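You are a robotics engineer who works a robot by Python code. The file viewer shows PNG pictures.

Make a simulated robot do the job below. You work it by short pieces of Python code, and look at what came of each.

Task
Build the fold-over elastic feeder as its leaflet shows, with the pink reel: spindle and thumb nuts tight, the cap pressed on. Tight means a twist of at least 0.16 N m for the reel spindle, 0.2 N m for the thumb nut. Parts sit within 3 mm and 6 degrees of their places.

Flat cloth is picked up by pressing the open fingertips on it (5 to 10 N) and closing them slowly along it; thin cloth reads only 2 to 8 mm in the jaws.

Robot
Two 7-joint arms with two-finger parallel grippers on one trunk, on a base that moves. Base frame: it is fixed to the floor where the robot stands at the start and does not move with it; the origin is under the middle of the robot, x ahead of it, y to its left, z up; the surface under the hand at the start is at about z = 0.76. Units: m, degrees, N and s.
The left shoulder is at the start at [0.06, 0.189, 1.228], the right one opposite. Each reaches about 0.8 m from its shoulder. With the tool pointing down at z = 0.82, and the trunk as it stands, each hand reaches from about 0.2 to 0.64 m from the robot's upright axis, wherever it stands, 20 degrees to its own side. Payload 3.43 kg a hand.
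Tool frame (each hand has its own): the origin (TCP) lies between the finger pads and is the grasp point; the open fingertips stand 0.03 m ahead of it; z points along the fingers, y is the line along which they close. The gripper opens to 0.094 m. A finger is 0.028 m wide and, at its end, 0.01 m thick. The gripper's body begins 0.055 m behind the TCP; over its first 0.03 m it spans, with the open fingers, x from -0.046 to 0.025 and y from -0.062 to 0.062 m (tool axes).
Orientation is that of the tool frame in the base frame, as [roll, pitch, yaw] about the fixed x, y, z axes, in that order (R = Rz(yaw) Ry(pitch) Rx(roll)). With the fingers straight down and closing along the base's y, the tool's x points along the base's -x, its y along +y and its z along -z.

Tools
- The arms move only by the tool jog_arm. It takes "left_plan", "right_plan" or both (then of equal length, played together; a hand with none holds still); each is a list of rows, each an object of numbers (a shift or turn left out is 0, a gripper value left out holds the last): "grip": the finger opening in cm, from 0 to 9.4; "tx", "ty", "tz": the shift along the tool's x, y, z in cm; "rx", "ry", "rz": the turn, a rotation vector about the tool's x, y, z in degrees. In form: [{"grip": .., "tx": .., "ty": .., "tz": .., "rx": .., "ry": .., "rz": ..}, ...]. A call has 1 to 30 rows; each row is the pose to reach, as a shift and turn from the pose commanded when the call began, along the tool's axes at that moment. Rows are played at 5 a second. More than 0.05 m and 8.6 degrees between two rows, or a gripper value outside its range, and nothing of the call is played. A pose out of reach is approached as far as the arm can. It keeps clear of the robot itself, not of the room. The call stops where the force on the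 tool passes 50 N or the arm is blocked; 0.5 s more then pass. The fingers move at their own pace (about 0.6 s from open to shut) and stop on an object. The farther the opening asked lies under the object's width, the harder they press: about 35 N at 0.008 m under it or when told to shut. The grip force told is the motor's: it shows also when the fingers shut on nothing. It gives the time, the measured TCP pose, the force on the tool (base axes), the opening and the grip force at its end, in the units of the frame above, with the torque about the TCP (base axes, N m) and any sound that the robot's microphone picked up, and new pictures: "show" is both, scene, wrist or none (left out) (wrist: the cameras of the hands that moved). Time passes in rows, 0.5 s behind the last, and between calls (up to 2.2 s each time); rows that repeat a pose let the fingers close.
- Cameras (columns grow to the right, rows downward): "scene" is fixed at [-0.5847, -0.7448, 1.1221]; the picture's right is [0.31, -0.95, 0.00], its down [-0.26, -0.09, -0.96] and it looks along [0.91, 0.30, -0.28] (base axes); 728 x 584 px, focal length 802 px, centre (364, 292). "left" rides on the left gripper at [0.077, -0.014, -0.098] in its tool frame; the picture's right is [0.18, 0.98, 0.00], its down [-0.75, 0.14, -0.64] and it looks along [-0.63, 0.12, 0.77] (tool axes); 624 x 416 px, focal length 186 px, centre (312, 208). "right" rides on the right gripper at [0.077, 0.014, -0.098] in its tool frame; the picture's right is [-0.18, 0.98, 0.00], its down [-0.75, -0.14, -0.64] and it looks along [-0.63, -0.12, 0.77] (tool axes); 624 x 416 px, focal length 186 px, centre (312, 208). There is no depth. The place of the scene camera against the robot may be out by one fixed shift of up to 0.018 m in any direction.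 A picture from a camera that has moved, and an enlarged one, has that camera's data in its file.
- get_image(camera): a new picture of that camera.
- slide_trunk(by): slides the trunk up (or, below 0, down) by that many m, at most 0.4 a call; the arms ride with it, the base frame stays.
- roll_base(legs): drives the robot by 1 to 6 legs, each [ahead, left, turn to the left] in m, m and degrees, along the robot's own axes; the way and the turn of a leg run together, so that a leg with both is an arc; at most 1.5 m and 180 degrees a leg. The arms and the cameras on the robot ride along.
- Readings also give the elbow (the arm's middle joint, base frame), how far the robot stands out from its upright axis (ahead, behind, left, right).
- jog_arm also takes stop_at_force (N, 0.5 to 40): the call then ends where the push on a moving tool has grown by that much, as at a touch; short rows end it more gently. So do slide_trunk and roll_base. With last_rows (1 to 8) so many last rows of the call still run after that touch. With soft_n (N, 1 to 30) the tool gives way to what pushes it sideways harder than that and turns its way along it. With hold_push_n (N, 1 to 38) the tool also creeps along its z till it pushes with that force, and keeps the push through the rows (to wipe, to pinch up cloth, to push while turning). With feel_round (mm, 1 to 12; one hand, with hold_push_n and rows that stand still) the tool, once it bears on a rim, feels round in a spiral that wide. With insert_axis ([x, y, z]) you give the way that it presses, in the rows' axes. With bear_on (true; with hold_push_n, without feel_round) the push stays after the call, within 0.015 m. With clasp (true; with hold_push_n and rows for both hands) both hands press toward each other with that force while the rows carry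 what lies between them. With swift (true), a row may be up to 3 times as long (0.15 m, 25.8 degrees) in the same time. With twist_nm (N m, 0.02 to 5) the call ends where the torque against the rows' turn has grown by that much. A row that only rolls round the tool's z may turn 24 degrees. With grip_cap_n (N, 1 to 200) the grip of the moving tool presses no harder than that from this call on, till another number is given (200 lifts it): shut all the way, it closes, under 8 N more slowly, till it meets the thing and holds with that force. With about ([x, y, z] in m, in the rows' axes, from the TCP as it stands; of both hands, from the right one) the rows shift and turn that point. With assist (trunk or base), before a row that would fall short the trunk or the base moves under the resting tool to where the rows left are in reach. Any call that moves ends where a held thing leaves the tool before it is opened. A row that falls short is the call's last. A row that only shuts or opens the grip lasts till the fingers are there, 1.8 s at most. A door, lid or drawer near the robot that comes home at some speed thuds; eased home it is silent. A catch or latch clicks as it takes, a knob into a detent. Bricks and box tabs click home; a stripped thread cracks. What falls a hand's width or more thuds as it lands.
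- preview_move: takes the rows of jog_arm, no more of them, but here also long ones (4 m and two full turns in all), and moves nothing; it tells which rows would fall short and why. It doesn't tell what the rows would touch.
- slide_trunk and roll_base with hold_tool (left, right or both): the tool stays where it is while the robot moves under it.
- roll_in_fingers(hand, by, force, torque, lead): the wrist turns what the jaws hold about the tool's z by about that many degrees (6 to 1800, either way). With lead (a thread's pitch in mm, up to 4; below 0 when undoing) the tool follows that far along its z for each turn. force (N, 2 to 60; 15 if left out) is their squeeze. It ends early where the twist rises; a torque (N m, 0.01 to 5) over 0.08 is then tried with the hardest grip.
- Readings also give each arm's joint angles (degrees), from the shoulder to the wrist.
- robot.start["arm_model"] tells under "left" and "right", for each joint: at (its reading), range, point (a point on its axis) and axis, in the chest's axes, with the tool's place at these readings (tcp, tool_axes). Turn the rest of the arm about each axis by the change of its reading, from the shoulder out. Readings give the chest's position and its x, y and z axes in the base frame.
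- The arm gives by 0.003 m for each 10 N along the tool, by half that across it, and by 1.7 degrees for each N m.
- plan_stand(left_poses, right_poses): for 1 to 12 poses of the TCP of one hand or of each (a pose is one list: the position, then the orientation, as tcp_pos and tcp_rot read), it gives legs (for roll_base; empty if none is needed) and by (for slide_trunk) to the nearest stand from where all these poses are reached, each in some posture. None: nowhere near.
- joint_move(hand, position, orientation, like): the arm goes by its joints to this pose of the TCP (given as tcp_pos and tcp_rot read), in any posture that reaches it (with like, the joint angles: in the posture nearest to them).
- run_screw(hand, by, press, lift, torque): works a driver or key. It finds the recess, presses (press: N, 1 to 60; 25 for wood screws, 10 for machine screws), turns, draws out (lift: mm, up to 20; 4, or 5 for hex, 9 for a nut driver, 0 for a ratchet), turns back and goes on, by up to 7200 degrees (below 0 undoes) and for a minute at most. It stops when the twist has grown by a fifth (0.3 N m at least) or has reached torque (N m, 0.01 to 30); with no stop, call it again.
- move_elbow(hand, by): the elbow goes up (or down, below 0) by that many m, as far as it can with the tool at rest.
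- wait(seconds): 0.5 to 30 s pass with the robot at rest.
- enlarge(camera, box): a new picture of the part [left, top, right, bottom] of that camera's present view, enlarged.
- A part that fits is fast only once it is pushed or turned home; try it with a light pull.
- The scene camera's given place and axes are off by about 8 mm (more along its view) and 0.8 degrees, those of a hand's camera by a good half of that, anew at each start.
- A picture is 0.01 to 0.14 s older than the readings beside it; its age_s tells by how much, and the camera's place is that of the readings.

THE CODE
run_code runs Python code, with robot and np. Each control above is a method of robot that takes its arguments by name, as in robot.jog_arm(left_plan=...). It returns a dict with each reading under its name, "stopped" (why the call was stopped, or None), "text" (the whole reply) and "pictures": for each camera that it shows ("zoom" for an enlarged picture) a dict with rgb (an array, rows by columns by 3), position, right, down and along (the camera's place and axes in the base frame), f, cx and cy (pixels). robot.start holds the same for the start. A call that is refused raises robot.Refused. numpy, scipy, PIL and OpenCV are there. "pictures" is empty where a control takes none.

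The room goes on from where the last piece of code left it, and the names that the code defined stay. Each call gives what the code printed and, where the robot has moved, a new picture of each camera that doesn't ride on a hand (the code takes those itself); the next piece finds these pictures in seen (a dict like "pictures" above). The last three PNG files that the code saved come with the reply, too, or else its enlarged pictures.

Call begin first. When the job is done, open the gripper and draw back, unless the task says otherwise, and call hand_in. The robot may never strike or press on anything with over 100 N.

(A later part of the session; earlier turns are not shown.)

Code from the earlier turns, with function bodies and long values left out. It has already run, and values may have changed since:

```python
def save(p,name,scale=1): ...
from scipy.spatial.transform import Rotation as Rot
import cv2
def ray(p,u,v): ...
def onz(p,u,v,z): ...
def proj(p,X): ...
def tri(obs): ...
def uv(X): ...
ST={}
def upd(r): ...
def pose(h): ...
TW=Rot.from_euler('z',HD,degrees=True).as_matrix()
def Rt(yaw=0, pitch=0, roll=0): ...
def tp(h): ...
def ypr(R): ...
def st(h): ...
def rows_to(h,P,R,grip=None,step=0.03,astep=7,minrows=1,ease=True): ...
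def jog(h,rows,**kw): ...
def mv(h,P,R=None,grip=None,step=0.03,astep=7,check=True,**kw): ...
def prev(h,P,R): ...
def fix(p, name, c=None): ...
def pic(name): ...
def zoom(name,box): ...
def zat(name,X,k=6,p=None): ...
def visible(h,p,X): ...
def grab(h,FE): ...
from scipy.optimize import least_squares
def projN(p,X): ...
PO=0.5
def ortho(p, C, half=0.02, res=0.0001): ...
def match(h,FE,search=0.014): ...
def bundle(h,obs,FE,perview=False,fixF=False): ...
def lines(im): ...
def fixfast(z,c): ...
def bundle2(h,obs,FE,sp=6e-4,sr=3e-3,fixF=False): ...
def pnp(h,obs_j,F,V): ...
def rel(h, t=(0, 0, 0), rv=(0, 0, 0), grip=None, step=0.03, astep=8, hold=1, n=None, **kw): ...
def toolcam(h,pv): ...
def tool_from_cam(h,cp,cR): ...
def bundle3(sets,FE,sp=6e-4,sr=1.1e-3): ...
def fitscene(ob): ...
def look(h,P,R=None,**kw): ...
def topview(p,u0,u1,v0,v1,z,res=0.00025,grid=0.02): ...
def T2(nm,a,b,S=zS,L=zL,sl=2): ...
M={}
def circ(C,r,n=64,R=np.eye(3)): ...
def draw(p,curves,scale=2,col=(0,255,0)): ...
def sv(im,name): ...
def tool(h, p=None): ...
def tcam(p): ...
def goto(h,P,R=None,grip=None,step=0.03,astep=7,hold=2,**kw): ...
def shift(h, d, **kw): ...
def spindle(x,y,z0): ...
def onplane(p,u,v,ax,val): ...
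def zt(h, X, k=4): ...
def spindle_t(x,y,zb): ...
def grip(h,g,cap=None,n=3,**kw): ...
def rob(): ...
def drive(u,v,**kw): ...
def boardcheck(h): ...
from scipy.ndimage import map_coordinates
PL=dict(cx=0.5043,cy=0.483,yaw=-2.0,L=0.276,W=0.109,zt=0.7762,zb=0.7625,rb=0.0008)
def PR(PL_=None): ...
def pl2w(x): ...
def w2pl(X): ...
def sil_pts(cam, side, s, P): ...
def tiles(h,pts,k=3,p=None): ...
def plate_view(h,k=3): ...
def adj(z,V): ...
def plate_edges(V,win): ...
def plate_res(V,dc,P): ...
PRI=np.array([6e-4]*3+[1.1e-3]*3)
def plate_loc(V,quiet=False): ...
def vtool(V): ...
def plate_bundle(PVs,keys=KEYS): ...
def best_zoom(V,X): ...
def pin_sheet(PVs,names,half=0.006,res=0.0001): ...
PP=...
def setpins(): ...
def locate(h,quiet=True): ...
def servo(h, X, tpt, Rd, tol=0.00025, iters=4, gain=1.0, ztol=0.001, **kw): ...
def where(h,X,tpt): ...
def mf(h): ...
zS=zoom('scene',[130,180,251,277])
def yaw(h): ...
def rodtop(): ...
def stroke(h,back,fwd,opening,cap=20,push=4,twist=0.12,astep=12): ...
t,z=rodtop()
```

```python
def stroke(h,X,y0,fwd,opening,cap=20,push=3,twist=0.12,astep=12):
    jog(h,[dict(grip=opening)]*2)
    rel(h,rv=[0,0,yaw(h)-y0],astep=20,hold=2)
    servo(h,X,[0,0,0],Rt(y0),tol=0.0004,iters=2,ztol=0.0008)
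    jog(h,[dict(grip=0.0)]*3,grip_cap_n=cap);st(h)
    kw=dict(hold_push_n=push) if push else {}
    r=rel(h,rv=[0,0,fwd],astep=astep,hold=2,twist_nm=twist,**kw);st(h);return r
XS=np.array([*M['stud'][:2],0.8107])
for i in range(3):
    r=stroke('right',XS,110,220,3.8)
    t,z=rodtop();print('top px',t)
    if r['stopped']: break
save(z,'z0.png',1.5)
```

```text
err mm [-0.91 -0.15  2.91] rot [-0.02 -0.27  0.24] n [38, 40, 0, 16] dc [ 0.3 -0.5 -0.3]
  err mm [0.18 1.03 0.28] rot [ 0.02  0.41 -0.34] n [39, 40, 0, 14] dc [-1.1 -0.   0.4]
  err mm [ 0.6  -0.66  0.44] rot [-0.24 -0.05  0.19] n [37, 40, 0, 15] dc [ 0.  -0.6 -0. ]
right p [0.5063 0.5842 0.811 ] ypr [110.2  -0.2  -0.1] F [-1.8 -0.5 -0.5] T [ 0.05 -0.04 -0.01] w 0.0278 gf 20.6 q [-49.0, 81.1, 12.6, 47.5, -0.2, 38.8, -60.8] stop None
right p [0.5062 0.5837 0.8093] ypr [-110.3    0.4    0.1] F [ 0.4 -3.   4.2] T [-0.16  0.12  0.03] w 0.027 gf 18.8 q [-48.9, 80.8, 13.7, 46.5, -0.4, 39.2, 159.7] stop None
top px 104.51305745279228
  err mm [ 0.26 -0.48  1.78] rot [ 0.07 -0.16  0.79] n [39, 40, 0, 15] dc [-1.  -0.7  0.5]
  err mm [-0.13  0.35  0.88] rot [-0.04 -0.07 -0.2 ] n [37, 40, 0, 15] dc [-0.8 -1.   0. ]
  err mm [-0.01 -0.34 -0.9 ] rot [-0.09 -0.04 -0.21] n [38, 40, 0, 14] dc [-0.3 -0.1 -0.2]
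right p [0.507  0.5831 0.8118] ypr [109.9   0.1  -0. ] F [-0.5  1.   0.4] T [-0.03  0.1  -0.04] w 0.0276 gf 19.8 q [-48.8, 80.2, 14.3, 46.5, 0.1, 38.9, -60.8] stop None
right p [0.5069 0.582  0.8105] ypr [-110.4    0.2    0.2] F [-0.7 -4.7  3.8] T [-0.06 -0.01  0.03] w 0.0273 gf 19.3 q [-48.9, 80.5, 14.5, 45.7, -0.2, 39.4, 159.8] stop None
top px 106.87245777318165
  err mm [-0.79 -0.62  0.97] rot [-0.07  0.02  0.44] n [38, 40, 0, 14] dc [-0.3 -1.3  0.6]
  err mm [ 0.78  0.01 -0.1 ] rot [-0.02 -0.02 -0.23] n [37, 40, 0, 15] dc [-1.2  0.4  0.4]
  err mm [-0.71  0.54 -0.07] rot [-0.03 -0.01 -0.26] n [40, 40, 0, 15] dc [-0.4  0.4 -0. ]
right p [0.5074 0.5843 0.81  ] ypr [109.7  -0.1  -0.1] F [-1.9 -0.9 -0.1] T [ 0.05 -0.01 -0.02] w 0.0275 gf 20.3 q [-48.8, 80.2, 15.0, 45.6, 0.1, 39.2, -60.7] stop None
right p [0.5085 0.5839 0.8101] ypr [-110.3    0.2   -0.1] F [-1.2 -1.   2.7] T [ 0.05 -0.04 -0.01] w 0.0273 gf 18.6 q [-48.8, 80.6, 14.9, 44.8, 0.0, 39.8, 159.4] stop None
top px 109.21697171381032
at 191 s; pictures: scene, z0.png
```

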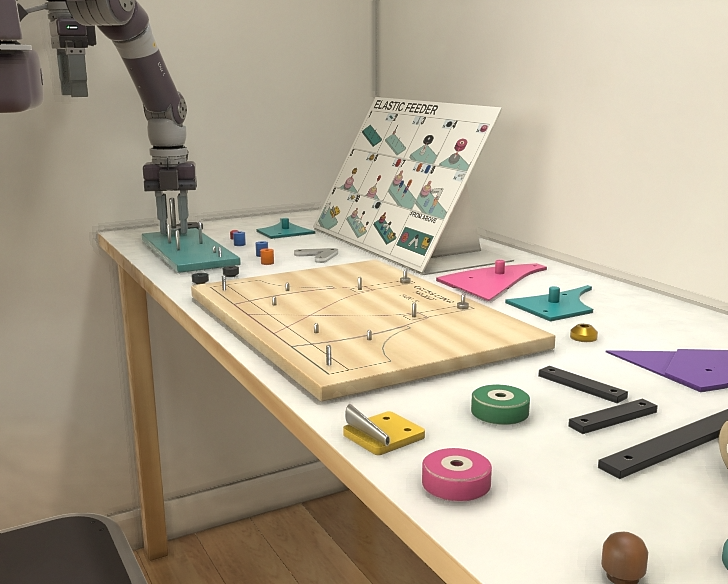

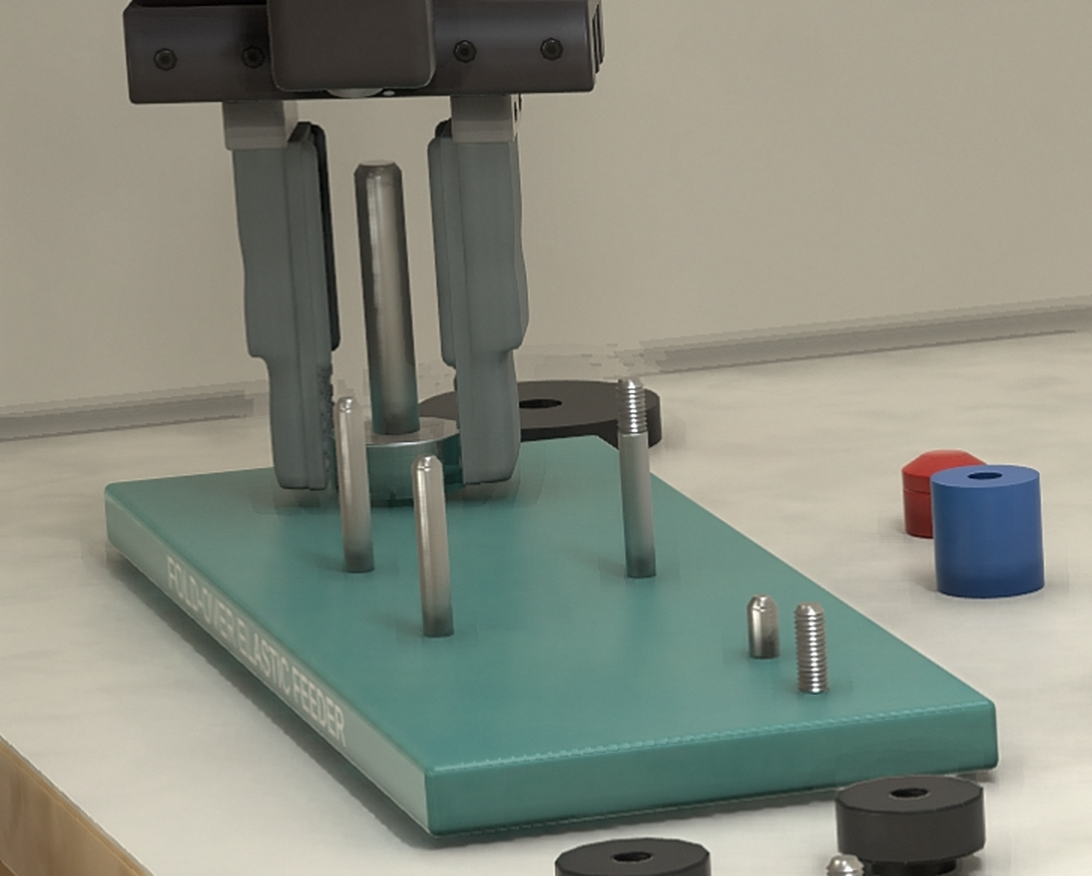

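```python
def stroke(h,X,y0,fwd,opening,cap=20,push=3,twist=0.12,astep=12):
    jog(h,[dict(grip=opening)]*2)
    rel(h,rv=[0,0,yaw(h)-y0],astep=20,hold=2)
    servo(h,X,[0,0,0],Rt(y0),tol=0.0005,iters=2,ztol=0.001,gain=0.7)
    jog(h,[dict(grip=0.0)]*3,grip_cap_n=cap);st(h)
    kw=dict(hold_push_n=push) if push else {}
    r=rel(h,rv=[0,0,fwd],astep=astep,hold=2,twist_nm=twist,**kw);st(h);return r
XS=np.array([*M['stud'][:2],0.8100])
for i in range(3):
    r=stroke('right',XS,110,220,3.8,cap=25,astep=8,twist=0.1)
    t,z=rodtop();print('top px',t)
    if r['stopped']: break
save(z,'z0.png',1.5)
```

```text
err mm [ 0.4  -0.11  1.22] rot [-0.3  -0.11  0.53] n [39, 40, 0, 15] dc [-0.  -0.1 -0.1]
  err mm [0.1  0.75 0.24] rot [ 0.13  0.22 -0.04] n [37, 40, 0, 14] dc [-0.2 -0.5 -0.2]
  err mm [-0.69 -0.21  0.25] rot [ 0.08  0.18 -0.05] n [38, 40, 0, 17] dc [-0.5 -0.1 -1.4]
right p [0.5082 0.5838 0.8103] ypr [109.8   0.1   0.4] F [-1.8  0.6  0. ] T [ 0.02 -0.06 -0.05] w 0.0277 gf 20.8 q [-48.7, 80.4, 15.3, 44.7, 0.4, 39.8, -61.2] stop None
right p [0.5077 0.582  0.8081] ypr [-110.2   -0.1   -0.3] F [-1.9 -0.9  1.6] T [-0.   -0.01  0.02] w 0.0272 gf 20.0 q [-48.7, 80.5, 15.3, 44.8, 0.6, 39.4, 158.8] stop None
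top px 111.54240882103477
  err mm [-0.41 -0.81  2.02] rot [ 0.46 -0.05  0.18] n [38, 40, 0, 15] dc [-0.2  0.1 -0.2]
  err mm [0.61 0.79 0.77] rot [-0.36  0.02  0.08] n [37, 40, 0, 15] dc [-0.9 -0.8 -1. ]
  err mm [-0.72 -0.05  0.81] rot [0.1  0.38 0.09] n [38, 40, 0, 15] dc [-1.8 -0.1 -0.7]
right p [0.5083 0.5834 0.8091] ypr [110.1   0.2   0.2] F [-0.9 -0.5 -0.2] T [ 0.05 -0.02  0.  ] w 0.0275 gf 20.9 q [-48.7, 80.0, 15.8, 44.8, 0.5, 39.3, -61.5] stop None
right p [0.5077 0.5833 0.8085] ypr [-110.2   -0.2   -0.3] F [-0.6  3.3  1.9] T [ 0.04 -0.01  0.04] w 0.0271 gf 20.0 q [-48.7, 80.3, 15.6, 44.8, 0.5, 39.1, 158.8] stop None
top px 113.97525423728814
  err mm [-0.94  0.08  2.93] rot [0.17 0.27 0.53] n [38, 40, 0, 15] dc [-1.  -0.6 -1. ]
  err mm [0.19 0.22 0.8 ] rot [-0.09 -0.15 -0.38] n [37, 40, 0, 15] dc [-0.1  0.5 -0.2]
right p [0.5065 0.5832 0.8103] ypr [109.6  -0.2  -0.2] F [-0.7  2.3  0. ] T [ 0.07 -0.    0.  ] w 0.0276 gf 21.1 q [-49.0, 80.1, 15.8, 44.7, -0.2, 39.4, -60.2] stop None
  >> stopped in row 4 (right hand): the torque grew by the amount asked; the commanded pose is now the measured one
right p [0.5074 0.5849 0.8091] ypr [93.6 -0.1 -0. ] F [-2.   0.7  1.1] T [ 0.06 -0.04 -0.15] w 0.0273 gf 20.6 q [-48.9, 80.2, 15.8, 44.6, -0.1, 39.5, -44.4] stop stopped in row 4 (right hand): the torque grew by the amount asked; the commanded pose is now the measured one
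top px 113.66423357664233
at 223 s; pictures: scene, z0.png
```

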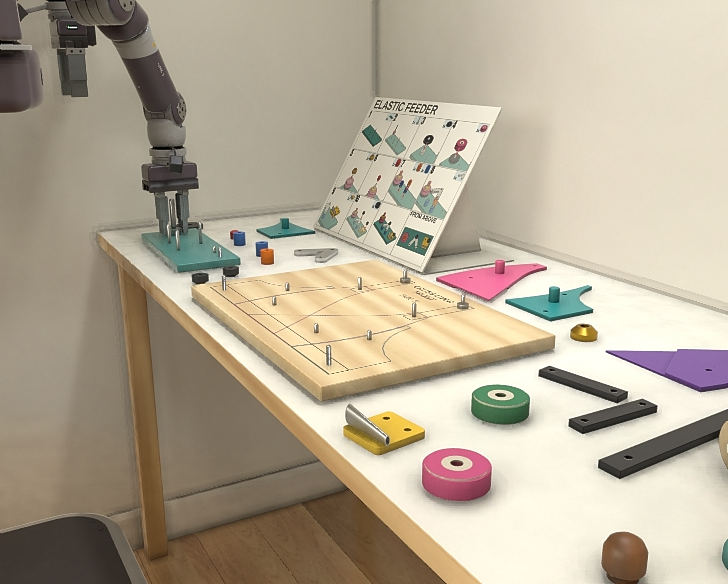

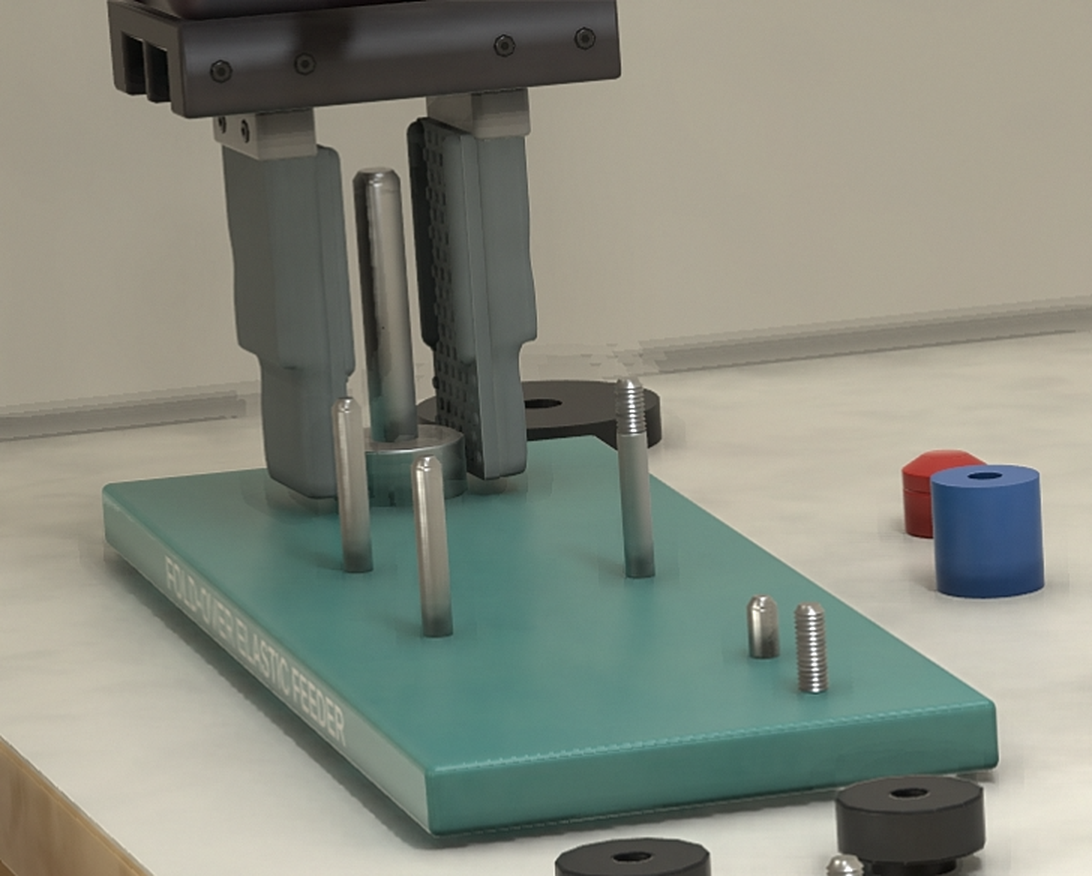

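```python
def plate_loc(V,quiet=False,upd_=True,sp=0.0007,sy=0.4):
    P0=dict(PL);x=np.r_[V['dc'],0,0,0]
    def mk(x):
        P=dict(P0);P['cx']+=x[6];P['cy']+=x[7];P['yaw']+=np.degrees(x[8]);return P
    for win in(0.002,0.0015,None):
        s=least_squares(lambda x:np.r_[plate_res(V,x[:6],mk(x))/0.1,x[:6]/PRI,x[6:8]/sp,x[8]/np.radians(sy)],x,loss='soft_l1',f_scale=1.5,x_scale=1e-3);x=s.x;V['dc']=x[:6]
        PL.update(mk(x))
        if win: plate_edges(V,win)
    r=plate_res(V,V['dc'],PL);V['mad']=np.median(abs(r));V['PL']=dict(PL);setpins()
    if not quiet: print('plate: n',[int((V['E'][:,0]==i).sum()) for i in range(4)],'mad %.3f'%V['mad'],'pose %.4f %.4f %.2f'%(PL['cx'],PL['cy'],PL['yaw']))
    return V
def servo(h,xp,tpt,Rd,tol=0.0003,iters=4,gain=0.7,ztol=0.001,**kw):
    # xp: target in plate axes; Rd: orientation in table axes, or a function
    for it in range(iters+1):
        P,R,V=locate(h);X=pl2w(xp);Rr=Rd() if callable(Rd) else Rd
        e=X-(P+R@np.array(tpt));rv=Rot.from_matrix(R.T@Rr).as_rotvec(degrees=True)
        print('  err mm',(e*1000).round(2),'rot',rv.round(2),'n',[int((V['E'][:,0]==i).sum()) for i in range(4)],'mad %.3f yaw %.2f'%(V['mad'],PL['yaw']))
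        if it==iters or (np.linalg.norm(e[:2])<tol and abs(e[2])<ztol and np.abs(rv).max()<0.45): break
        rv=np.where(np.abs(rv)<0.3,0,np.where(np.abs(rv)<1,rv*0.7,rv))
        g=np.where(np.abs(e)<0.002,gain,1-0.002*(1-gain)/np.maximum(np.abs(e),1e-9));ee=e*g
        if abs(e[2])<ztol/2: ee[2]=0
        d=R.T@ee-(Rot.from_rotvec(rv,degrees=True).apply(tpt)-np.array(tpt))
        rel(h,d,rv,step=0.008,hold=2,**kw)
    return P,R,V
def where(h,xp,tpt):
    P,R,V=locate(h);e=(P+R@np.array(tpt))-pl2w(xp);print('  part - target mm',(e*1000).round(2),'ypr',ypr(R).round(2),'mad %.3f plate %.4f %.4f %.2f'%(V['mad'],PL['cx'],PL['cy'],PL['yaw']));return P,R,V
def ft(h,n=4):
    F=[];T=[]
    for i in range(n):
        upd(robot.wait(seconds=0.5));F.append(mf(h));T.append(TW.T@np.array(ST[h+'_torque']))
    print('  F',np.mean(F,0).round(2),'T',np.mean(T,0).round(3),'Tz',[round(t[2],2) for t in T],'yaw %.1f'%yaw(h),'w',ST[h+'_gripper_width'],'gf',ST[h+'_grasp_force']);return np.mean(F,0),np.mean(T,0)
ft('right');where('right',PP['stud'],[0,0,0.03]);
```

```text
F [-1.66  0.04  0.16] T [ 0.035 -0.036 -0.152] Tz [np.float64(-0.16), np.float64(-0.14), np.float64(-0.18), np.float64(-0.13)] yaw 93.7 w 0.0273 gf 20.3
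  part - target mm [ 0.2  -0.22 -7.09] ypr [93.53 -0.1   0.01] mad 0.011 plate 0.5039 0.4856 -1.92
at 225 s; pictures: scene, 726_zoom.png, 727_zoom.png, 728_zoom.png
```

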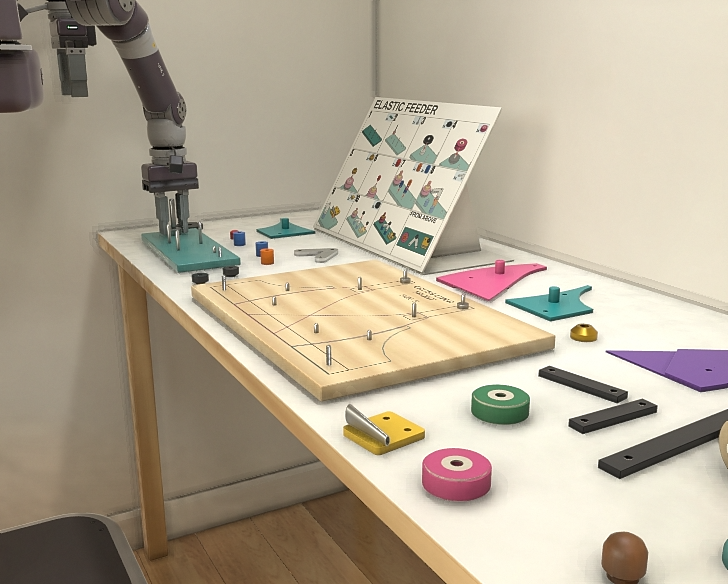

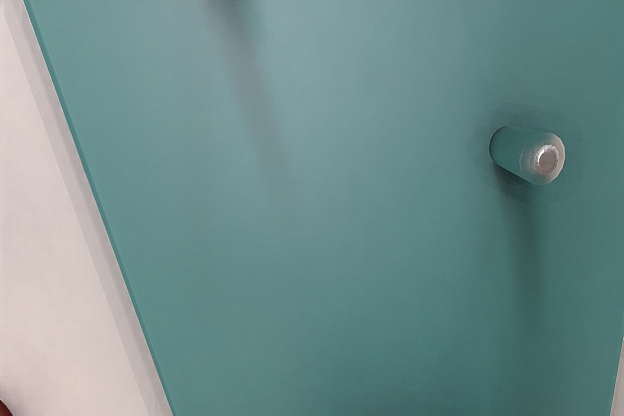

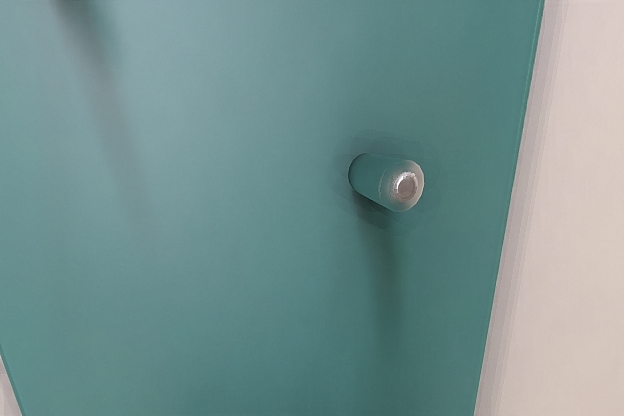

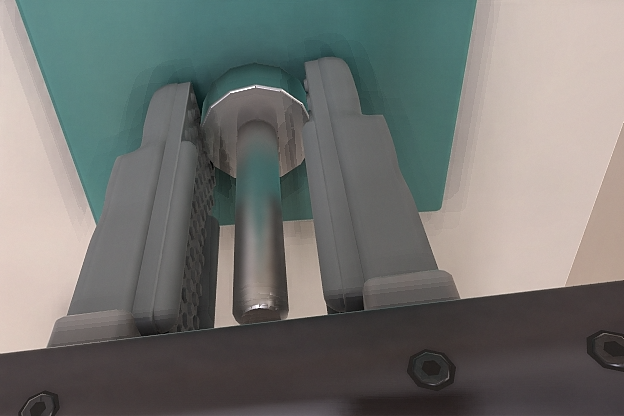

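```python
def ft(h,n=4):
    F=[];T=[]
    for i in range(n):
        upd(robot.wait(seconds=0.5));F.append(mf(h));T.append(TW.T@np.array(ST[h+'_torque']))
    print('  F',np.mean(F,0).round(2),'T',np.mean(T,0).round(3),'yaw %.1f'%yaw(h),'w',ST[h+'_gripper_width'],'gf',ST[h+'_grasp_force']);return np.mean(F,0),np.mean(T,0)
def scene_ref():
    return zoom('scene',[130,200,251,297])
def scene_shift(a,b,pts,half=16):
    out=[]
    for X in pts:
        u,v=proj(a,X).astype(int);A=a['rgb'].astype(np.float32).mean(2);B=b['rgb'].astype(np.float32).mean(2)
        t=A[v-half:v+half,u-half:u+half];s=25;res=cv2.matchTemplate(B[v-half-s:v+half+s,u-half-s:u+half+s],t,cv2.TM_CCOEFF_NORMED);_,mx,_,(x,y)=cv2.minMaxLoc(res)
        x=min(max(x,1),2*s-1);dx=(res[y,x+1]-res[y,x-1])/(2*(2*res[y,x]-res[y,x+1]-res[y,x-1]))
        out.append((x+dx-s)/a['f']*np.linalg.norm(X-a['position'])*1000)
    return np.round(out,2)
ref=scene_ref();pts=[pl2w([-0.055,0.14,-0.004]),M['ft']-[0,0,0.005]]
for i in range(6):
    rel('right',rv=[0,0,1.5],n=2,hold=1)
    F,T=ft('right',3);print('     plate shift',scene_shift(ref,scene_ref(),pts))
    if T[2]>0.2: break
save(scene_ref(),'z0.png')
```

```text
F [-1.94 -0.21  0.32] T [ 0.032 -0.034  0.123] yaw 92.6 w 0.0273 gf 20.4
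     plate shift [0.01 0.  ]
  F [ 1.57 -2.05 -0.01] T [-0.015 -0.042  0.177] yaw 91.3 w 0.0273 gf 19.9
     plate shift [0.01 0.  ]
  F [-1.75 -0.11 -0.  ] T [ 0.027 -0.057  0.157] yaw 89.9 w 0.0273 gf 20.6
     plate shift [ 0.01 -0.  ]
  F [-1.84 -0.26  0.3 ] T [ 0.021 -0.022  0.16 ] yaw 88.5 w 0.0273 gf 20.4
     plate shift [ 0.01 -0.  ]
  F [-1.79 -0.16 -0.  ] T [ 0.012 -0.003  0.163] yaw 86.9 w 0.0273 gf 20.4
     plate shift [ 0.02 -0.  ]
  F [ 1.69 -2.36 -0.  ] T [-0.008 -0.04   0.213] yaw 85.3 w 0.0273 gf 20.0
     plate shift [ 0.02 -0.  ]
at 238 s; pictures: scene, z0.png
```

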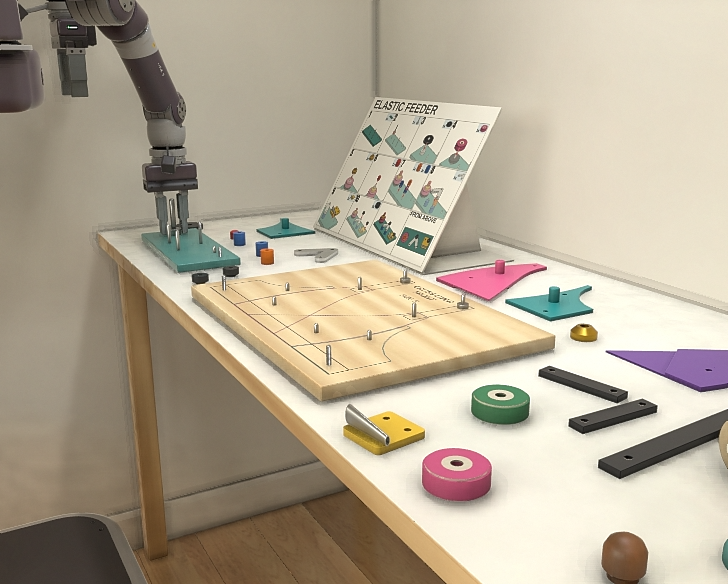

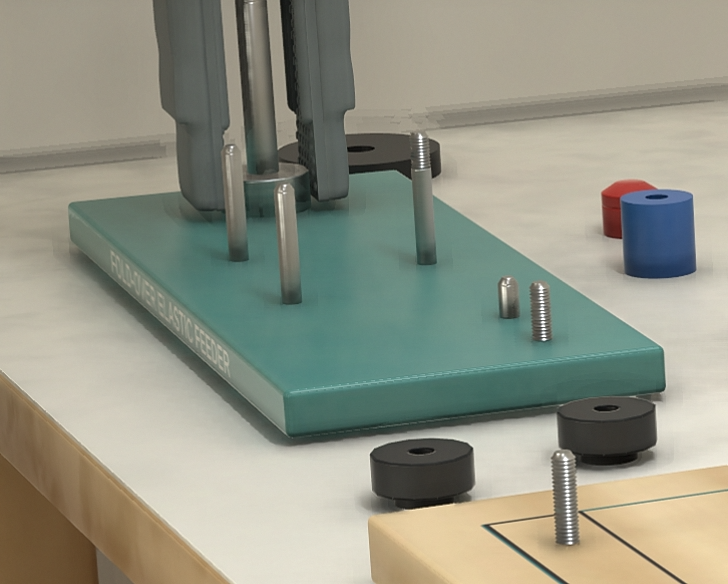

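```python
for i in range(10):
    rel('right',rv=[0,0,2],n=2,hold=1)
    F,T=ft('right',4);sh=scene_shift(ref,scene_ref(),pts);print('     plate shift',sh)
    if T[2]>0.265 or abs(sh).max()>1.5: break
z,q=zt('right',[0,0,0.02],4);save(z,'z0.png')
```

```text
F [ 2.06 -2.    0.22] T [-0.015 -0.042  0.227] yaw 83.2 w 0.0273 gf 19.8
     plate shift [ 0.02 -0.  ]
  F [ 2.31 -2.    0.04] T [-0.064 -0.024  0.227] yaw 81.6 w 0.0273 gf 19.5
     plate shift [ 0.02 -0.01]
  F [-1.3  -0.29  0.02] T [ 0.005 -0.005  0.257] yaw 79.8 w 0.0273 gf 20.3
     plate shift [ 0.02 -0.01]
  F [-1.49 -0.12  0.11] T [0.006 0.019 0.28 ] yaw 77.6 w 0.0273 gf 20.2
     plate shift [ 0.02 -0.01]
at 249 s; pictures: scene, z0.png
```

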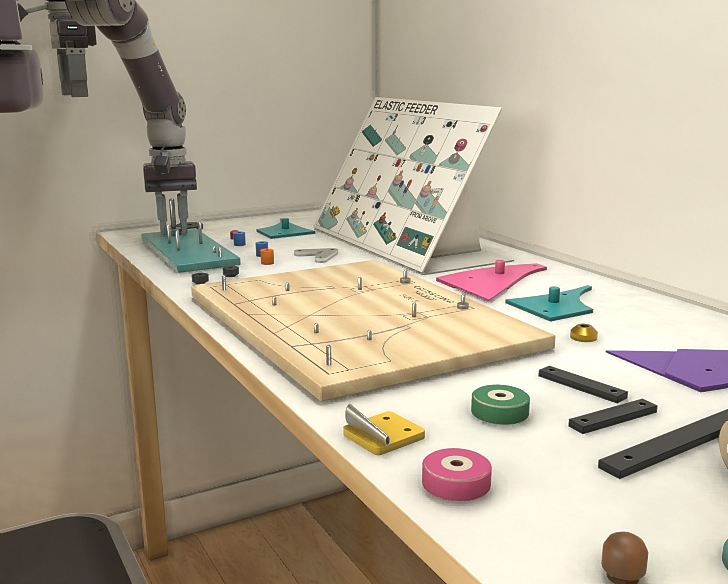

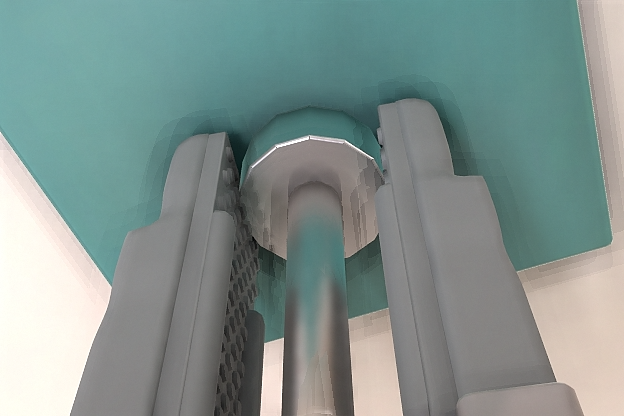

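```python
jog('right',[dict(grip=4.5)]*3);st('right')
rel('right',[0,0,-0.10],step=0.02);st('right')
goto('right',[0.46,0.22,0.97],Rt(0));st('right')
goto('left',[0.50,0.62,0.97],Rt(0),grip=7.5);st('left')
goto('left',[0.54,0.64,0.91],Rt(0));st('left')
P,R,V=where('left',PP['stud'],[0,0,0.03]);print(V['dc'])
save(V['p'],'l.png',2)
z=adj(zat('left',[0.571,0.695,0.77],5),V)
sv(cv2.resize(ortho(z,[0.571,0.695,0.7695],0.04),None,fx=1,fy=1),'t.png')
zS=zoom('scene',[130,180,251,277]);save(zS,'z0.png',1.5)
```

```text
right p [0.5079 0.585  0.8089] ypr [76.8 -0.3 -0.1] F [-0.4 -0.1  0.4] T [ 0.01 -0.   -0.02] w 0.0453 gf 0.0 q [-49.0, 80.4, 15.6, 44.3, -0.4, 39.8, -27.1] stop None
right p [0.506  0.5841 0.9096] ypr [76.7 -0.4 -0.1] F [-0.1  0.1  0.7] T [-0.04  0.01 -0.02] w 0.0453 gf 0.1 q [-49.1, 61.8, 18.9, 57.1, -0.4, 42.3, -27.0] stop None
right p [0.4616 0.2172 0.9699] ypr [ 0.6 -0.2  0.2] F [0.  0.1 0.1] T [ 0.01  0.01 -0.04] w 0.0453 gf 0.1 q [-3.6, 16.2, 41.8, 109.7, 0.8, 12.3, 2.5] stop None
left p [0.5    0.6181 0.9674] ypr [-0.1 -0.  -0.3] F [ 0.9  0.8 -1. ] T [-0.03  0.04 -0.01] w 0.0749 gf 0.1 q [7.5, 31.2, 20.8, 113.4, 0.9, 14.5, -8.7] stop None
left p [0.5399 0.6418 0.9115] ypr [-0.1  0.1  0.2] F [-0.4 -0.8  0.2] T [0.01 0.03 0.  ] w 0.0749 gf 0.0 q [10.1, 44.7, 20.4, 100.3, -0.6, 14.3, -9.8] stop None
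  part - target mm [32.35 59.28 94.41] ypr [-0.13  0.15  0.2 ] mad 0.020 plate 0.5039 0.4851 -1.87
[ 0.0003 -0.0008  0.0013 -0.      0.0005  0.0004]
at 258 s; pictures: scene, l.png, t.png, z0.png
```

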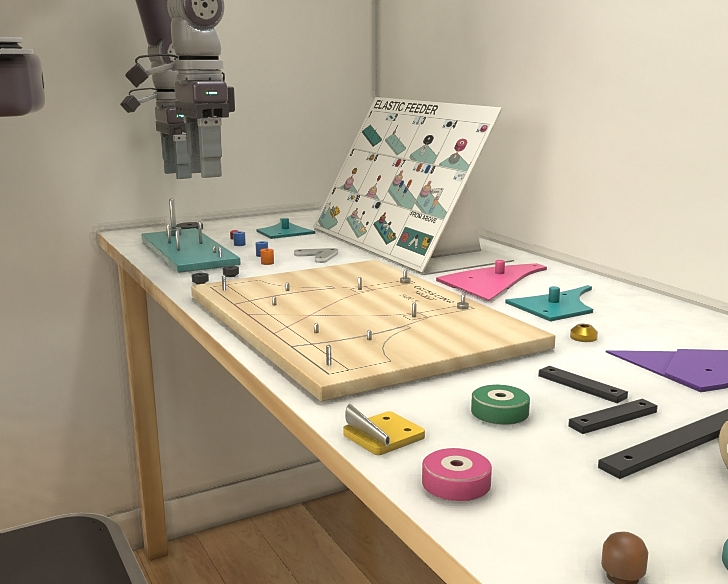

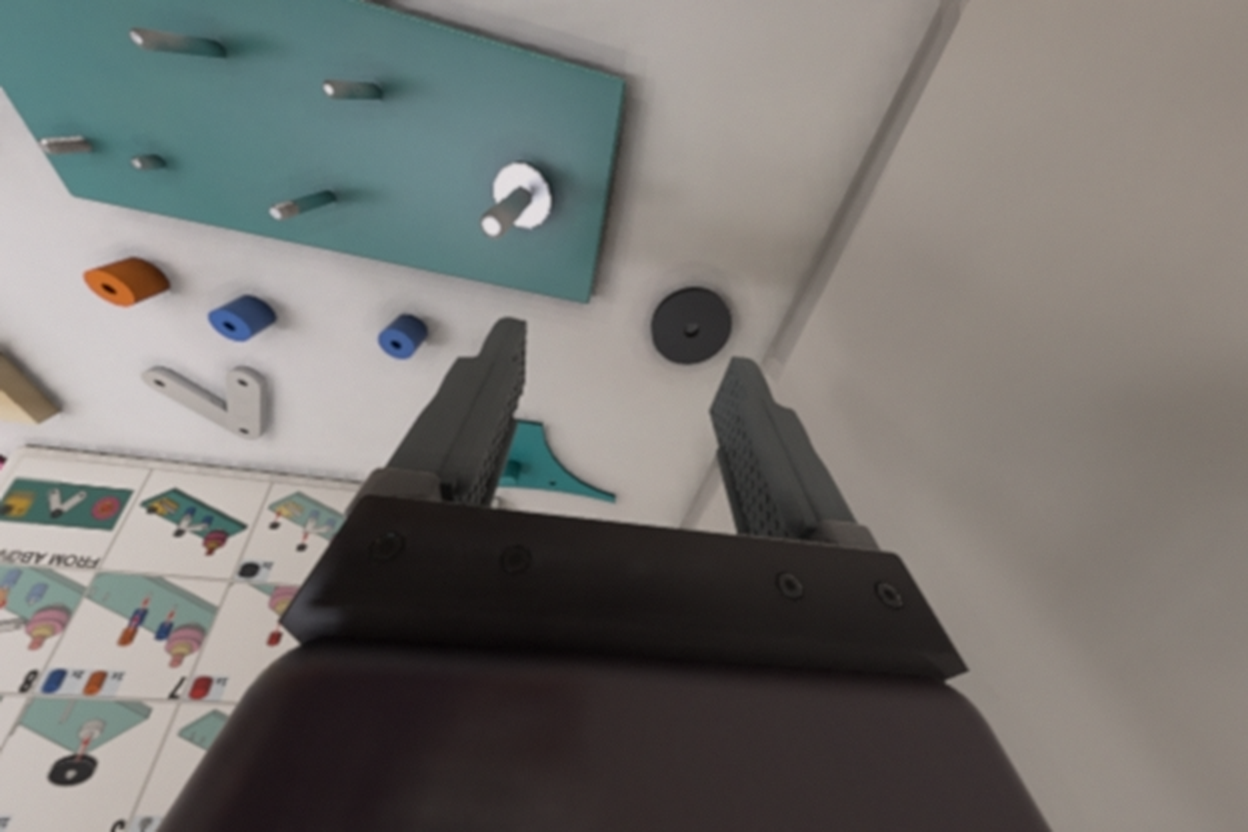

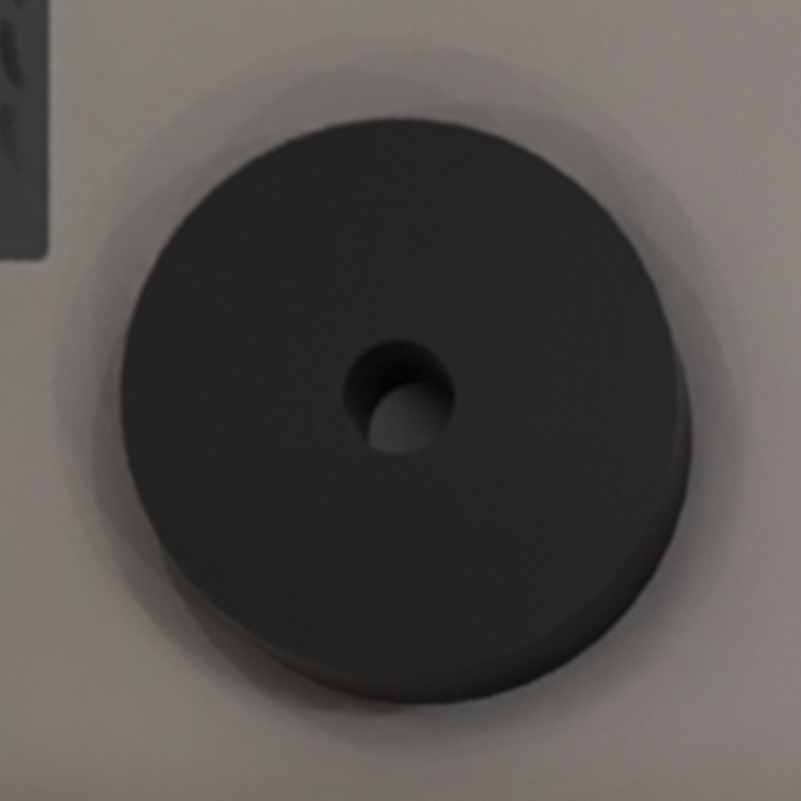

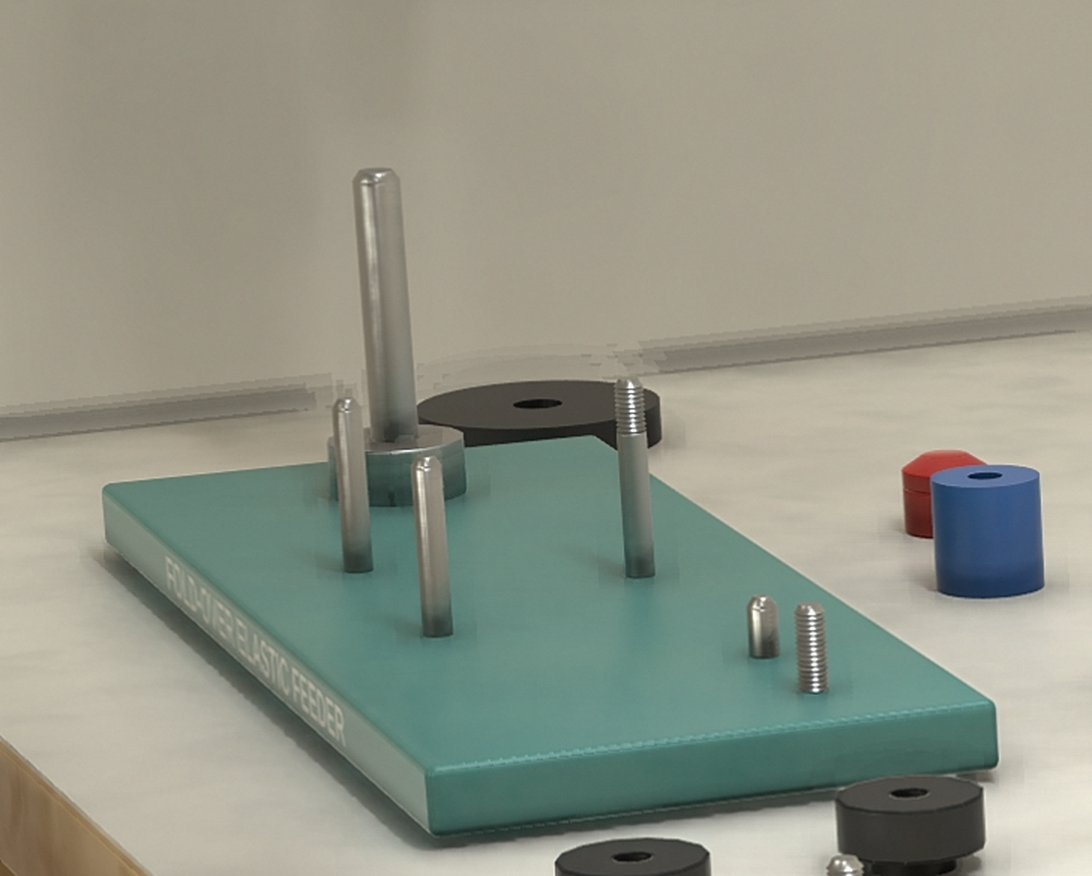

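```python
def fit_circle(p,C,r,win=0.0015,arc=None,fixr=False,pol=0,n=90,show=None):
    # circle in the plane z=C[2]; returns centre, radius. arc=(a0,a1) degrees. pol=+1: brighter outside
    C=np.array(C,float);im=cv2.GaussianBlur(p['rgb'].astype(np.float32),(0,0),0.8)
    a=np.radians(np.linspace(*arc,n)) if arc else np.linspace(0,2*np.pi,n,endpoint=False)
    D=np.stack([np.cos(a),np.sin(a),0*a],1)
    for it in range(3):
        tt=np.linspace(-win,win,61);X=C+D[:,None,:]*(r+tt)[None,:,None];q=projN(p,X)-PO
        pr=np.stack([map_coordinates(im[...,c],[q[...,1],q[...,0]],order=1,mode='nearest') for c in range(3)],-1)
        g=np.gradient(pr,axis=1);s=np.linalg.norm(g,axis=2) if pol==0 else pol*g.sum(2)
        s=cv2.GaussianBlur(s.astype(np.float32),(7,1),0)
        j=s.argmax(1);ok=(j>1)&(j<59);pts=X[np.arange(len(a)),j][ok]
        f=lambda x:(np.linalg.norm(pts[:,:2]-x[:2],axis=1)-(r if fixr else x[2]))*1000
        so=least_squares(f,[C[0],C[1],r],loss='cauchy',f_scale=0.12,x_scale=1e-3)
        C[:2]=so.x[:2];r=r if fixr else so.x[2];win=max(win*0.55,0.0005)
    inl=(np.abs(so.fun)<0.2).sum()/len(a)
    print('  circle',(C*1000).round(2),'r %.2f inl %.2f'%(r*1000,inl));return C,r
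M['disc'],r_=fit_circle(z,[0.5714,0.6951,0.770],0.0056)
fit_circle(z,[0.5714,0.6951,0.770],0.0277,arc=(-60,140),pol=1)
goto('left',[*M['disc'][:2],0.90],Rt(90));st('left')
goto('left',[*M['disc'][:2],0.825],Rt(90),step=0.015,stop_at_force=6);st('left');print(ST['stands out'])
z,q=zt('left',[0,0,0.04],2.6);save(z,'z0.png',2)
P,R=tool('left');print(P)
```

```text
circle [571.13 695.05 770.  ] r 5.55 inl 0.87
  circle [571.11 695.01 770.  ] r 27.81 inl 0.98
left p [0.5723 0.6963 0.8985] ypr [90.5  0.1  0.1] F [-0.5  0.5  0.1] T [0.04 0.01 0.02] w 0.0749 gf 0.1 q [16.6, 51.5, 17.9, 88.9, -0.5, 21.6, 74.2] stop None
left p [0.571  0.6955 0.825 ] ypr [89.9  0.1  0.3] F [-0.6 -0.1  0. ] T [-0.01  0.01  0.03] w 0.0749 gf 0.1 q [16.4, 63.1, 19.2, 80.6, -0.6, 17.2, 73.8] stop None
[0.513, 0.249, 0.354, 0.258]
[0.5713 0.6962 0.8257]
at 265 s; pictures: scene, z0.png
```

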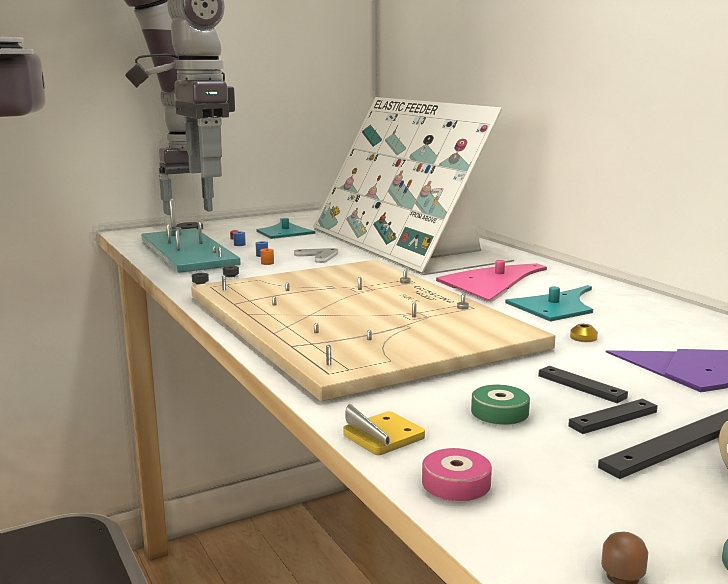

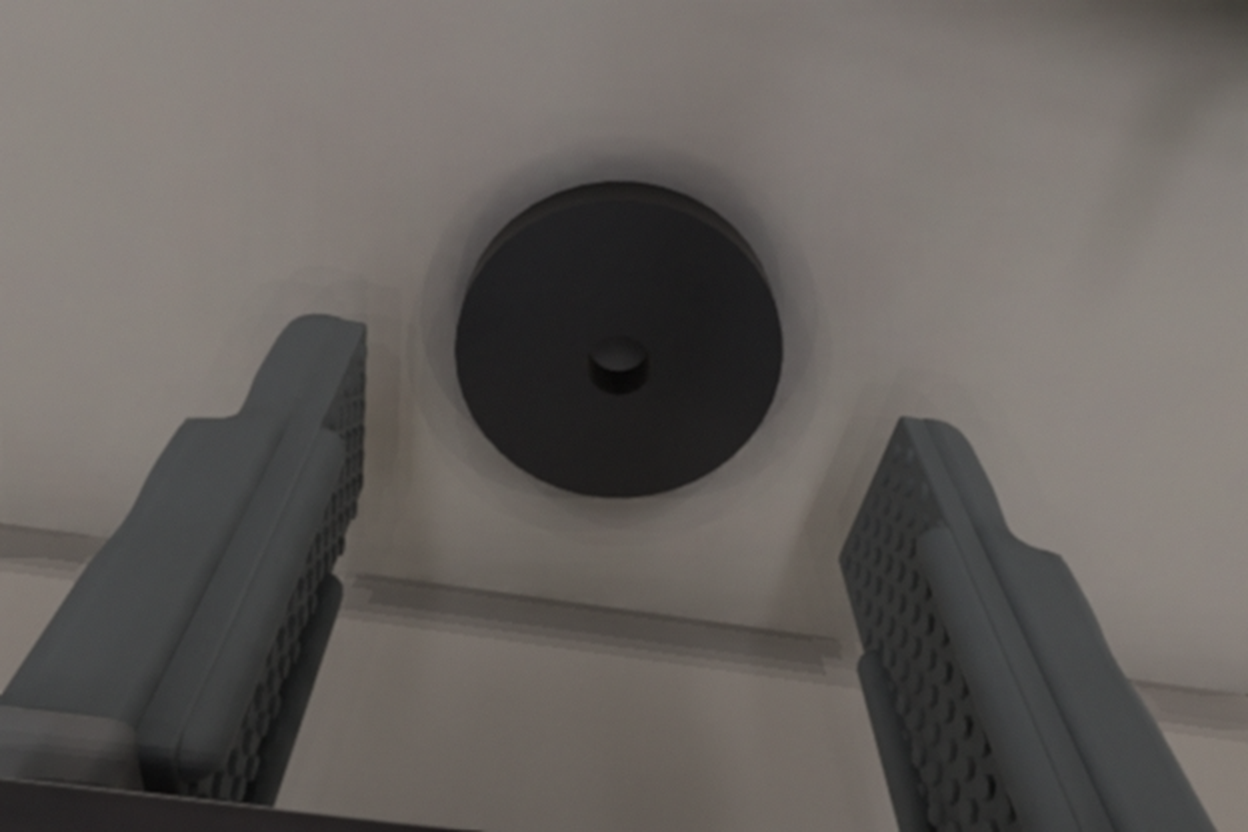

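```python
for zz in(0.028,0.03,0.032): print(onplane(q,365/2,323/2,2,zz),onplane(q,903/2,417/2,2,zz),onplane(q,840/2,558/2,2,zz))
for zz in (0.054,0.0555,0.057):
    C=onplane(q,619/2,365/2,2,zz);fit_circle(q,C,0.0056);fit_circle(q,C,0.0278,arc=(70,290),pol=1)
```

```text
[ 0.0143 -0.0384  0.028 ] [0.0141 0.0381 0.028 ] [-0.0127  0.0379  0.028 ]
[ 0.0132 -0.0387  0.03  ] [0.013 0.039 0.03 ] [-0.0141  0.0388  0.03  ]
[ 0.0122 -0.0391  0.032 ] [0.012  0.0399 0.032 ] [-0.0156  0.0396  0.032 ]
  circle [ 0.95 -1.07 54.  ] r 5.48 inl 0.77
  circle [ 0.92 -1.11 54.  ] r 27.44 inl 0.93
  circle [ 0.17 -0.93 55.5 ] r 5.53 inl 0.76
  circle [ 0.14 -0.96 55.5 ] r 27.72 inl 0.91
  circle [-0.61 -0.78 57.  ] r 5.59 inl 0.76
  circle [-0.64 -0.81 57.  ] r 28.00 inl 0.92
at 265 s; pictures: none, as the robot has not moved
```

```python
rel('left',[0.0001,-0.0008,0.0337],step=0.008,hold=2,stop_at_force=5);st('left')
z,q=zt('left',[0,0,0.022],2.6)
C,r_=fit_circle(q,[0,0,0.022],0.0278,arc=(110,250),pol=1,win=0.003);fit_circle(q,C,0.0056)
if abs(C[0])<0.002 and abs(C[1])<0.002 and not ST['stopped']:
    grip('left',0,cap=15,n=4)
    rel('left',[0,0,-0.02],step=0.007);st('left')
    rel('left',[0,0,-0.10],step=0.025);st('left')
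z,q=zt('left',[0,0,0.022],3.2);save(z,'z0.png',2)
```

```text
left p [0.5716 0.6953 0.791 ] ypr [89.9  0.1  0.2] F [-0.6 -0.6  0. ] T [ 0.02  0.03 -0.03] w 0.0749 gf 0.1 q [16.3, 69.2, 19.0, 75.6, -0.7, 16.3, 74.0] stop None
  circle [-0.74  0.26 22.  ] r 27.72 inl 0.97
  circle [-0.74  0.37 22.  ] r 5.53 inl 0.79
left p [0.5709 0.6953 0.791 ] ypr [89.8 -0.   0.2] F [ 0.1 -0.2  0. ] T [ 0.03 -0.01 -0.01] w 0.0547 gf 13.3 q [16.5, 69.2, 19.1, 75.7, 0.3, 16.1, 72.8] stop None
left p [0.5714 0.6949 0.812 ] ypr [89.8 -0.   0.2] F [-0.1 -0.4 -0.5] T [0.   0.01 0.04] w 0.0547 gf 13.6 q [16.5, 65.6, 19.4, 78.3, 0.2, 16.9, 72.8] stop None
left p [0.5728 0.6953 0.913 ] ypr [89.8 -0.1  0.1] F [-0.1  0.1  0.2] T [0.   0.03 0.  ] w 0.0547 gf 13.5 q [16.4, 48.6, 18.7, 89.5, 0.2, 23.0, 72.9] stop None
at 271 s; pictures: scene, z0.png
```

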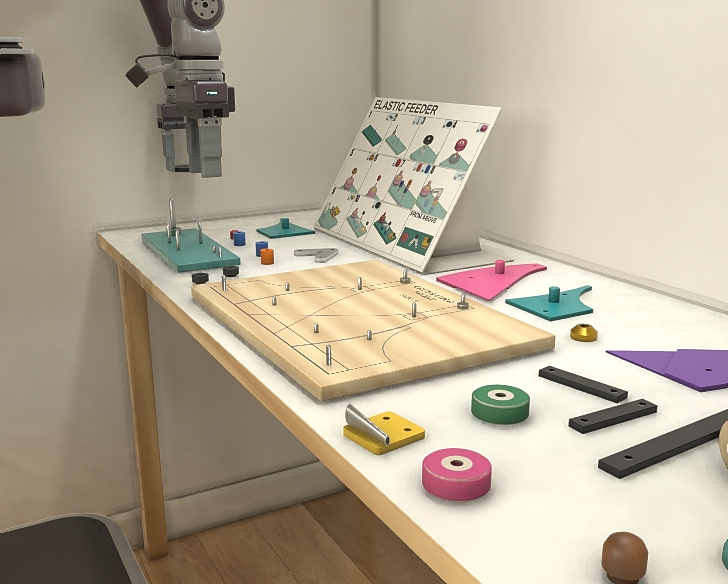

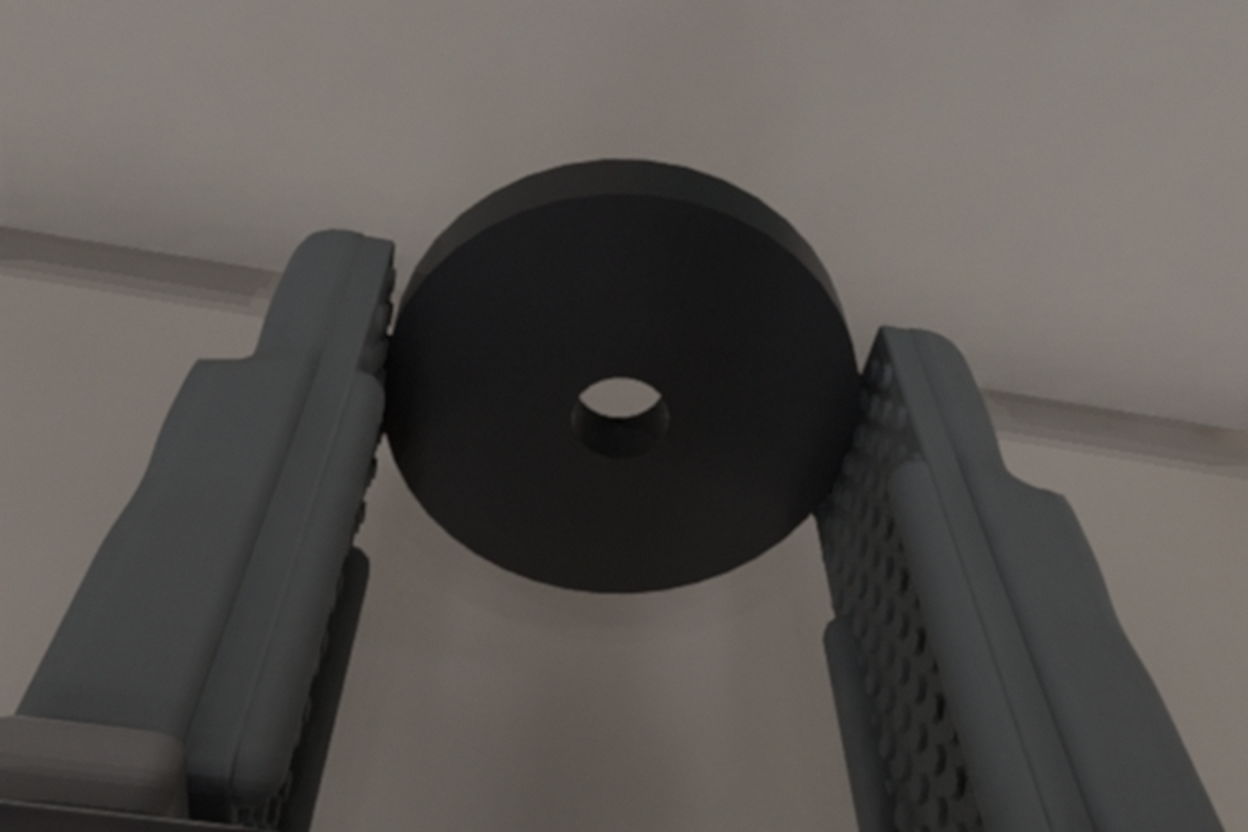

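```python
for zz in(0.021,0.022,0.023):
    C,r_=fit_circle(q,[-0.0007,0,zz],0.0278,arc=(110,250),pol=1);fit_circle(q,C,0.0056)
for zz in(0.029,0.030,0.031,0.032): fit_circle(q,[-0.0007,0,zz],0.0278,arc=(-55,55),pol=1,fixr=True)
PP['tip']=[0,0.098,0.071];setpins()
goto('left',[0.53,0.62,0.93],Rt(0));st('left')
P,R,V=locate('left')
z=adj(zat('left',M['tip'],6),V);fit_circle(z,M['tip'],0.003);print(M['tip'])
sv(draw(z,[circ(M['tip'],0.003),circ(M['tip']-[0,0,0.058],0.0142)]),'z0.png')
```

```text
circle [ 0.12 -0.29 21.  ] r 27.47 inl 0.99
  circle [ 0.3  -0.25 21.  ] r 5.66 inl 0.81
  circle [-0.56 -0.16 22.  ] r 27.71 inl 0.99
  circle [-0.38 -0.12 22.  ] r 5.71 inl 0.81
  circle [-1.24 -0.02 23.  ] r 27.95 inl 0.99
  circle [-1.06  0.02 23.  ] r 5.76 inl 0.81
  circle [ 0.25 -0.39 29.  ] r 27.80 inl 0.99
  circle [-0.13 -0.26 30.  ] r 27.80 inl 1.00
  circle [-0.5  -0.14 31.  ] r 27.80 inl 1.00
  circle [-0.87  0.   32.  ] r 27.80 inl 1.00
left p [0.5289 0.6178 0.9289] ypr [ 0.  -0.3 -0.1] F [ 0.9  0.1 -1. ] T [ 0.01 -0.03 -0.01] w 0.0547 gf 13.4 q [6.7, 38.3, 24.8, 102.1, 0.2, 15.0, -7.1] stop None
  circle [507.52 583.36 846.21] r 2.94 inl 1.00
[0.5075 0.5833 0.8462]
at 274 s; pictures: scene, z0.png
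```

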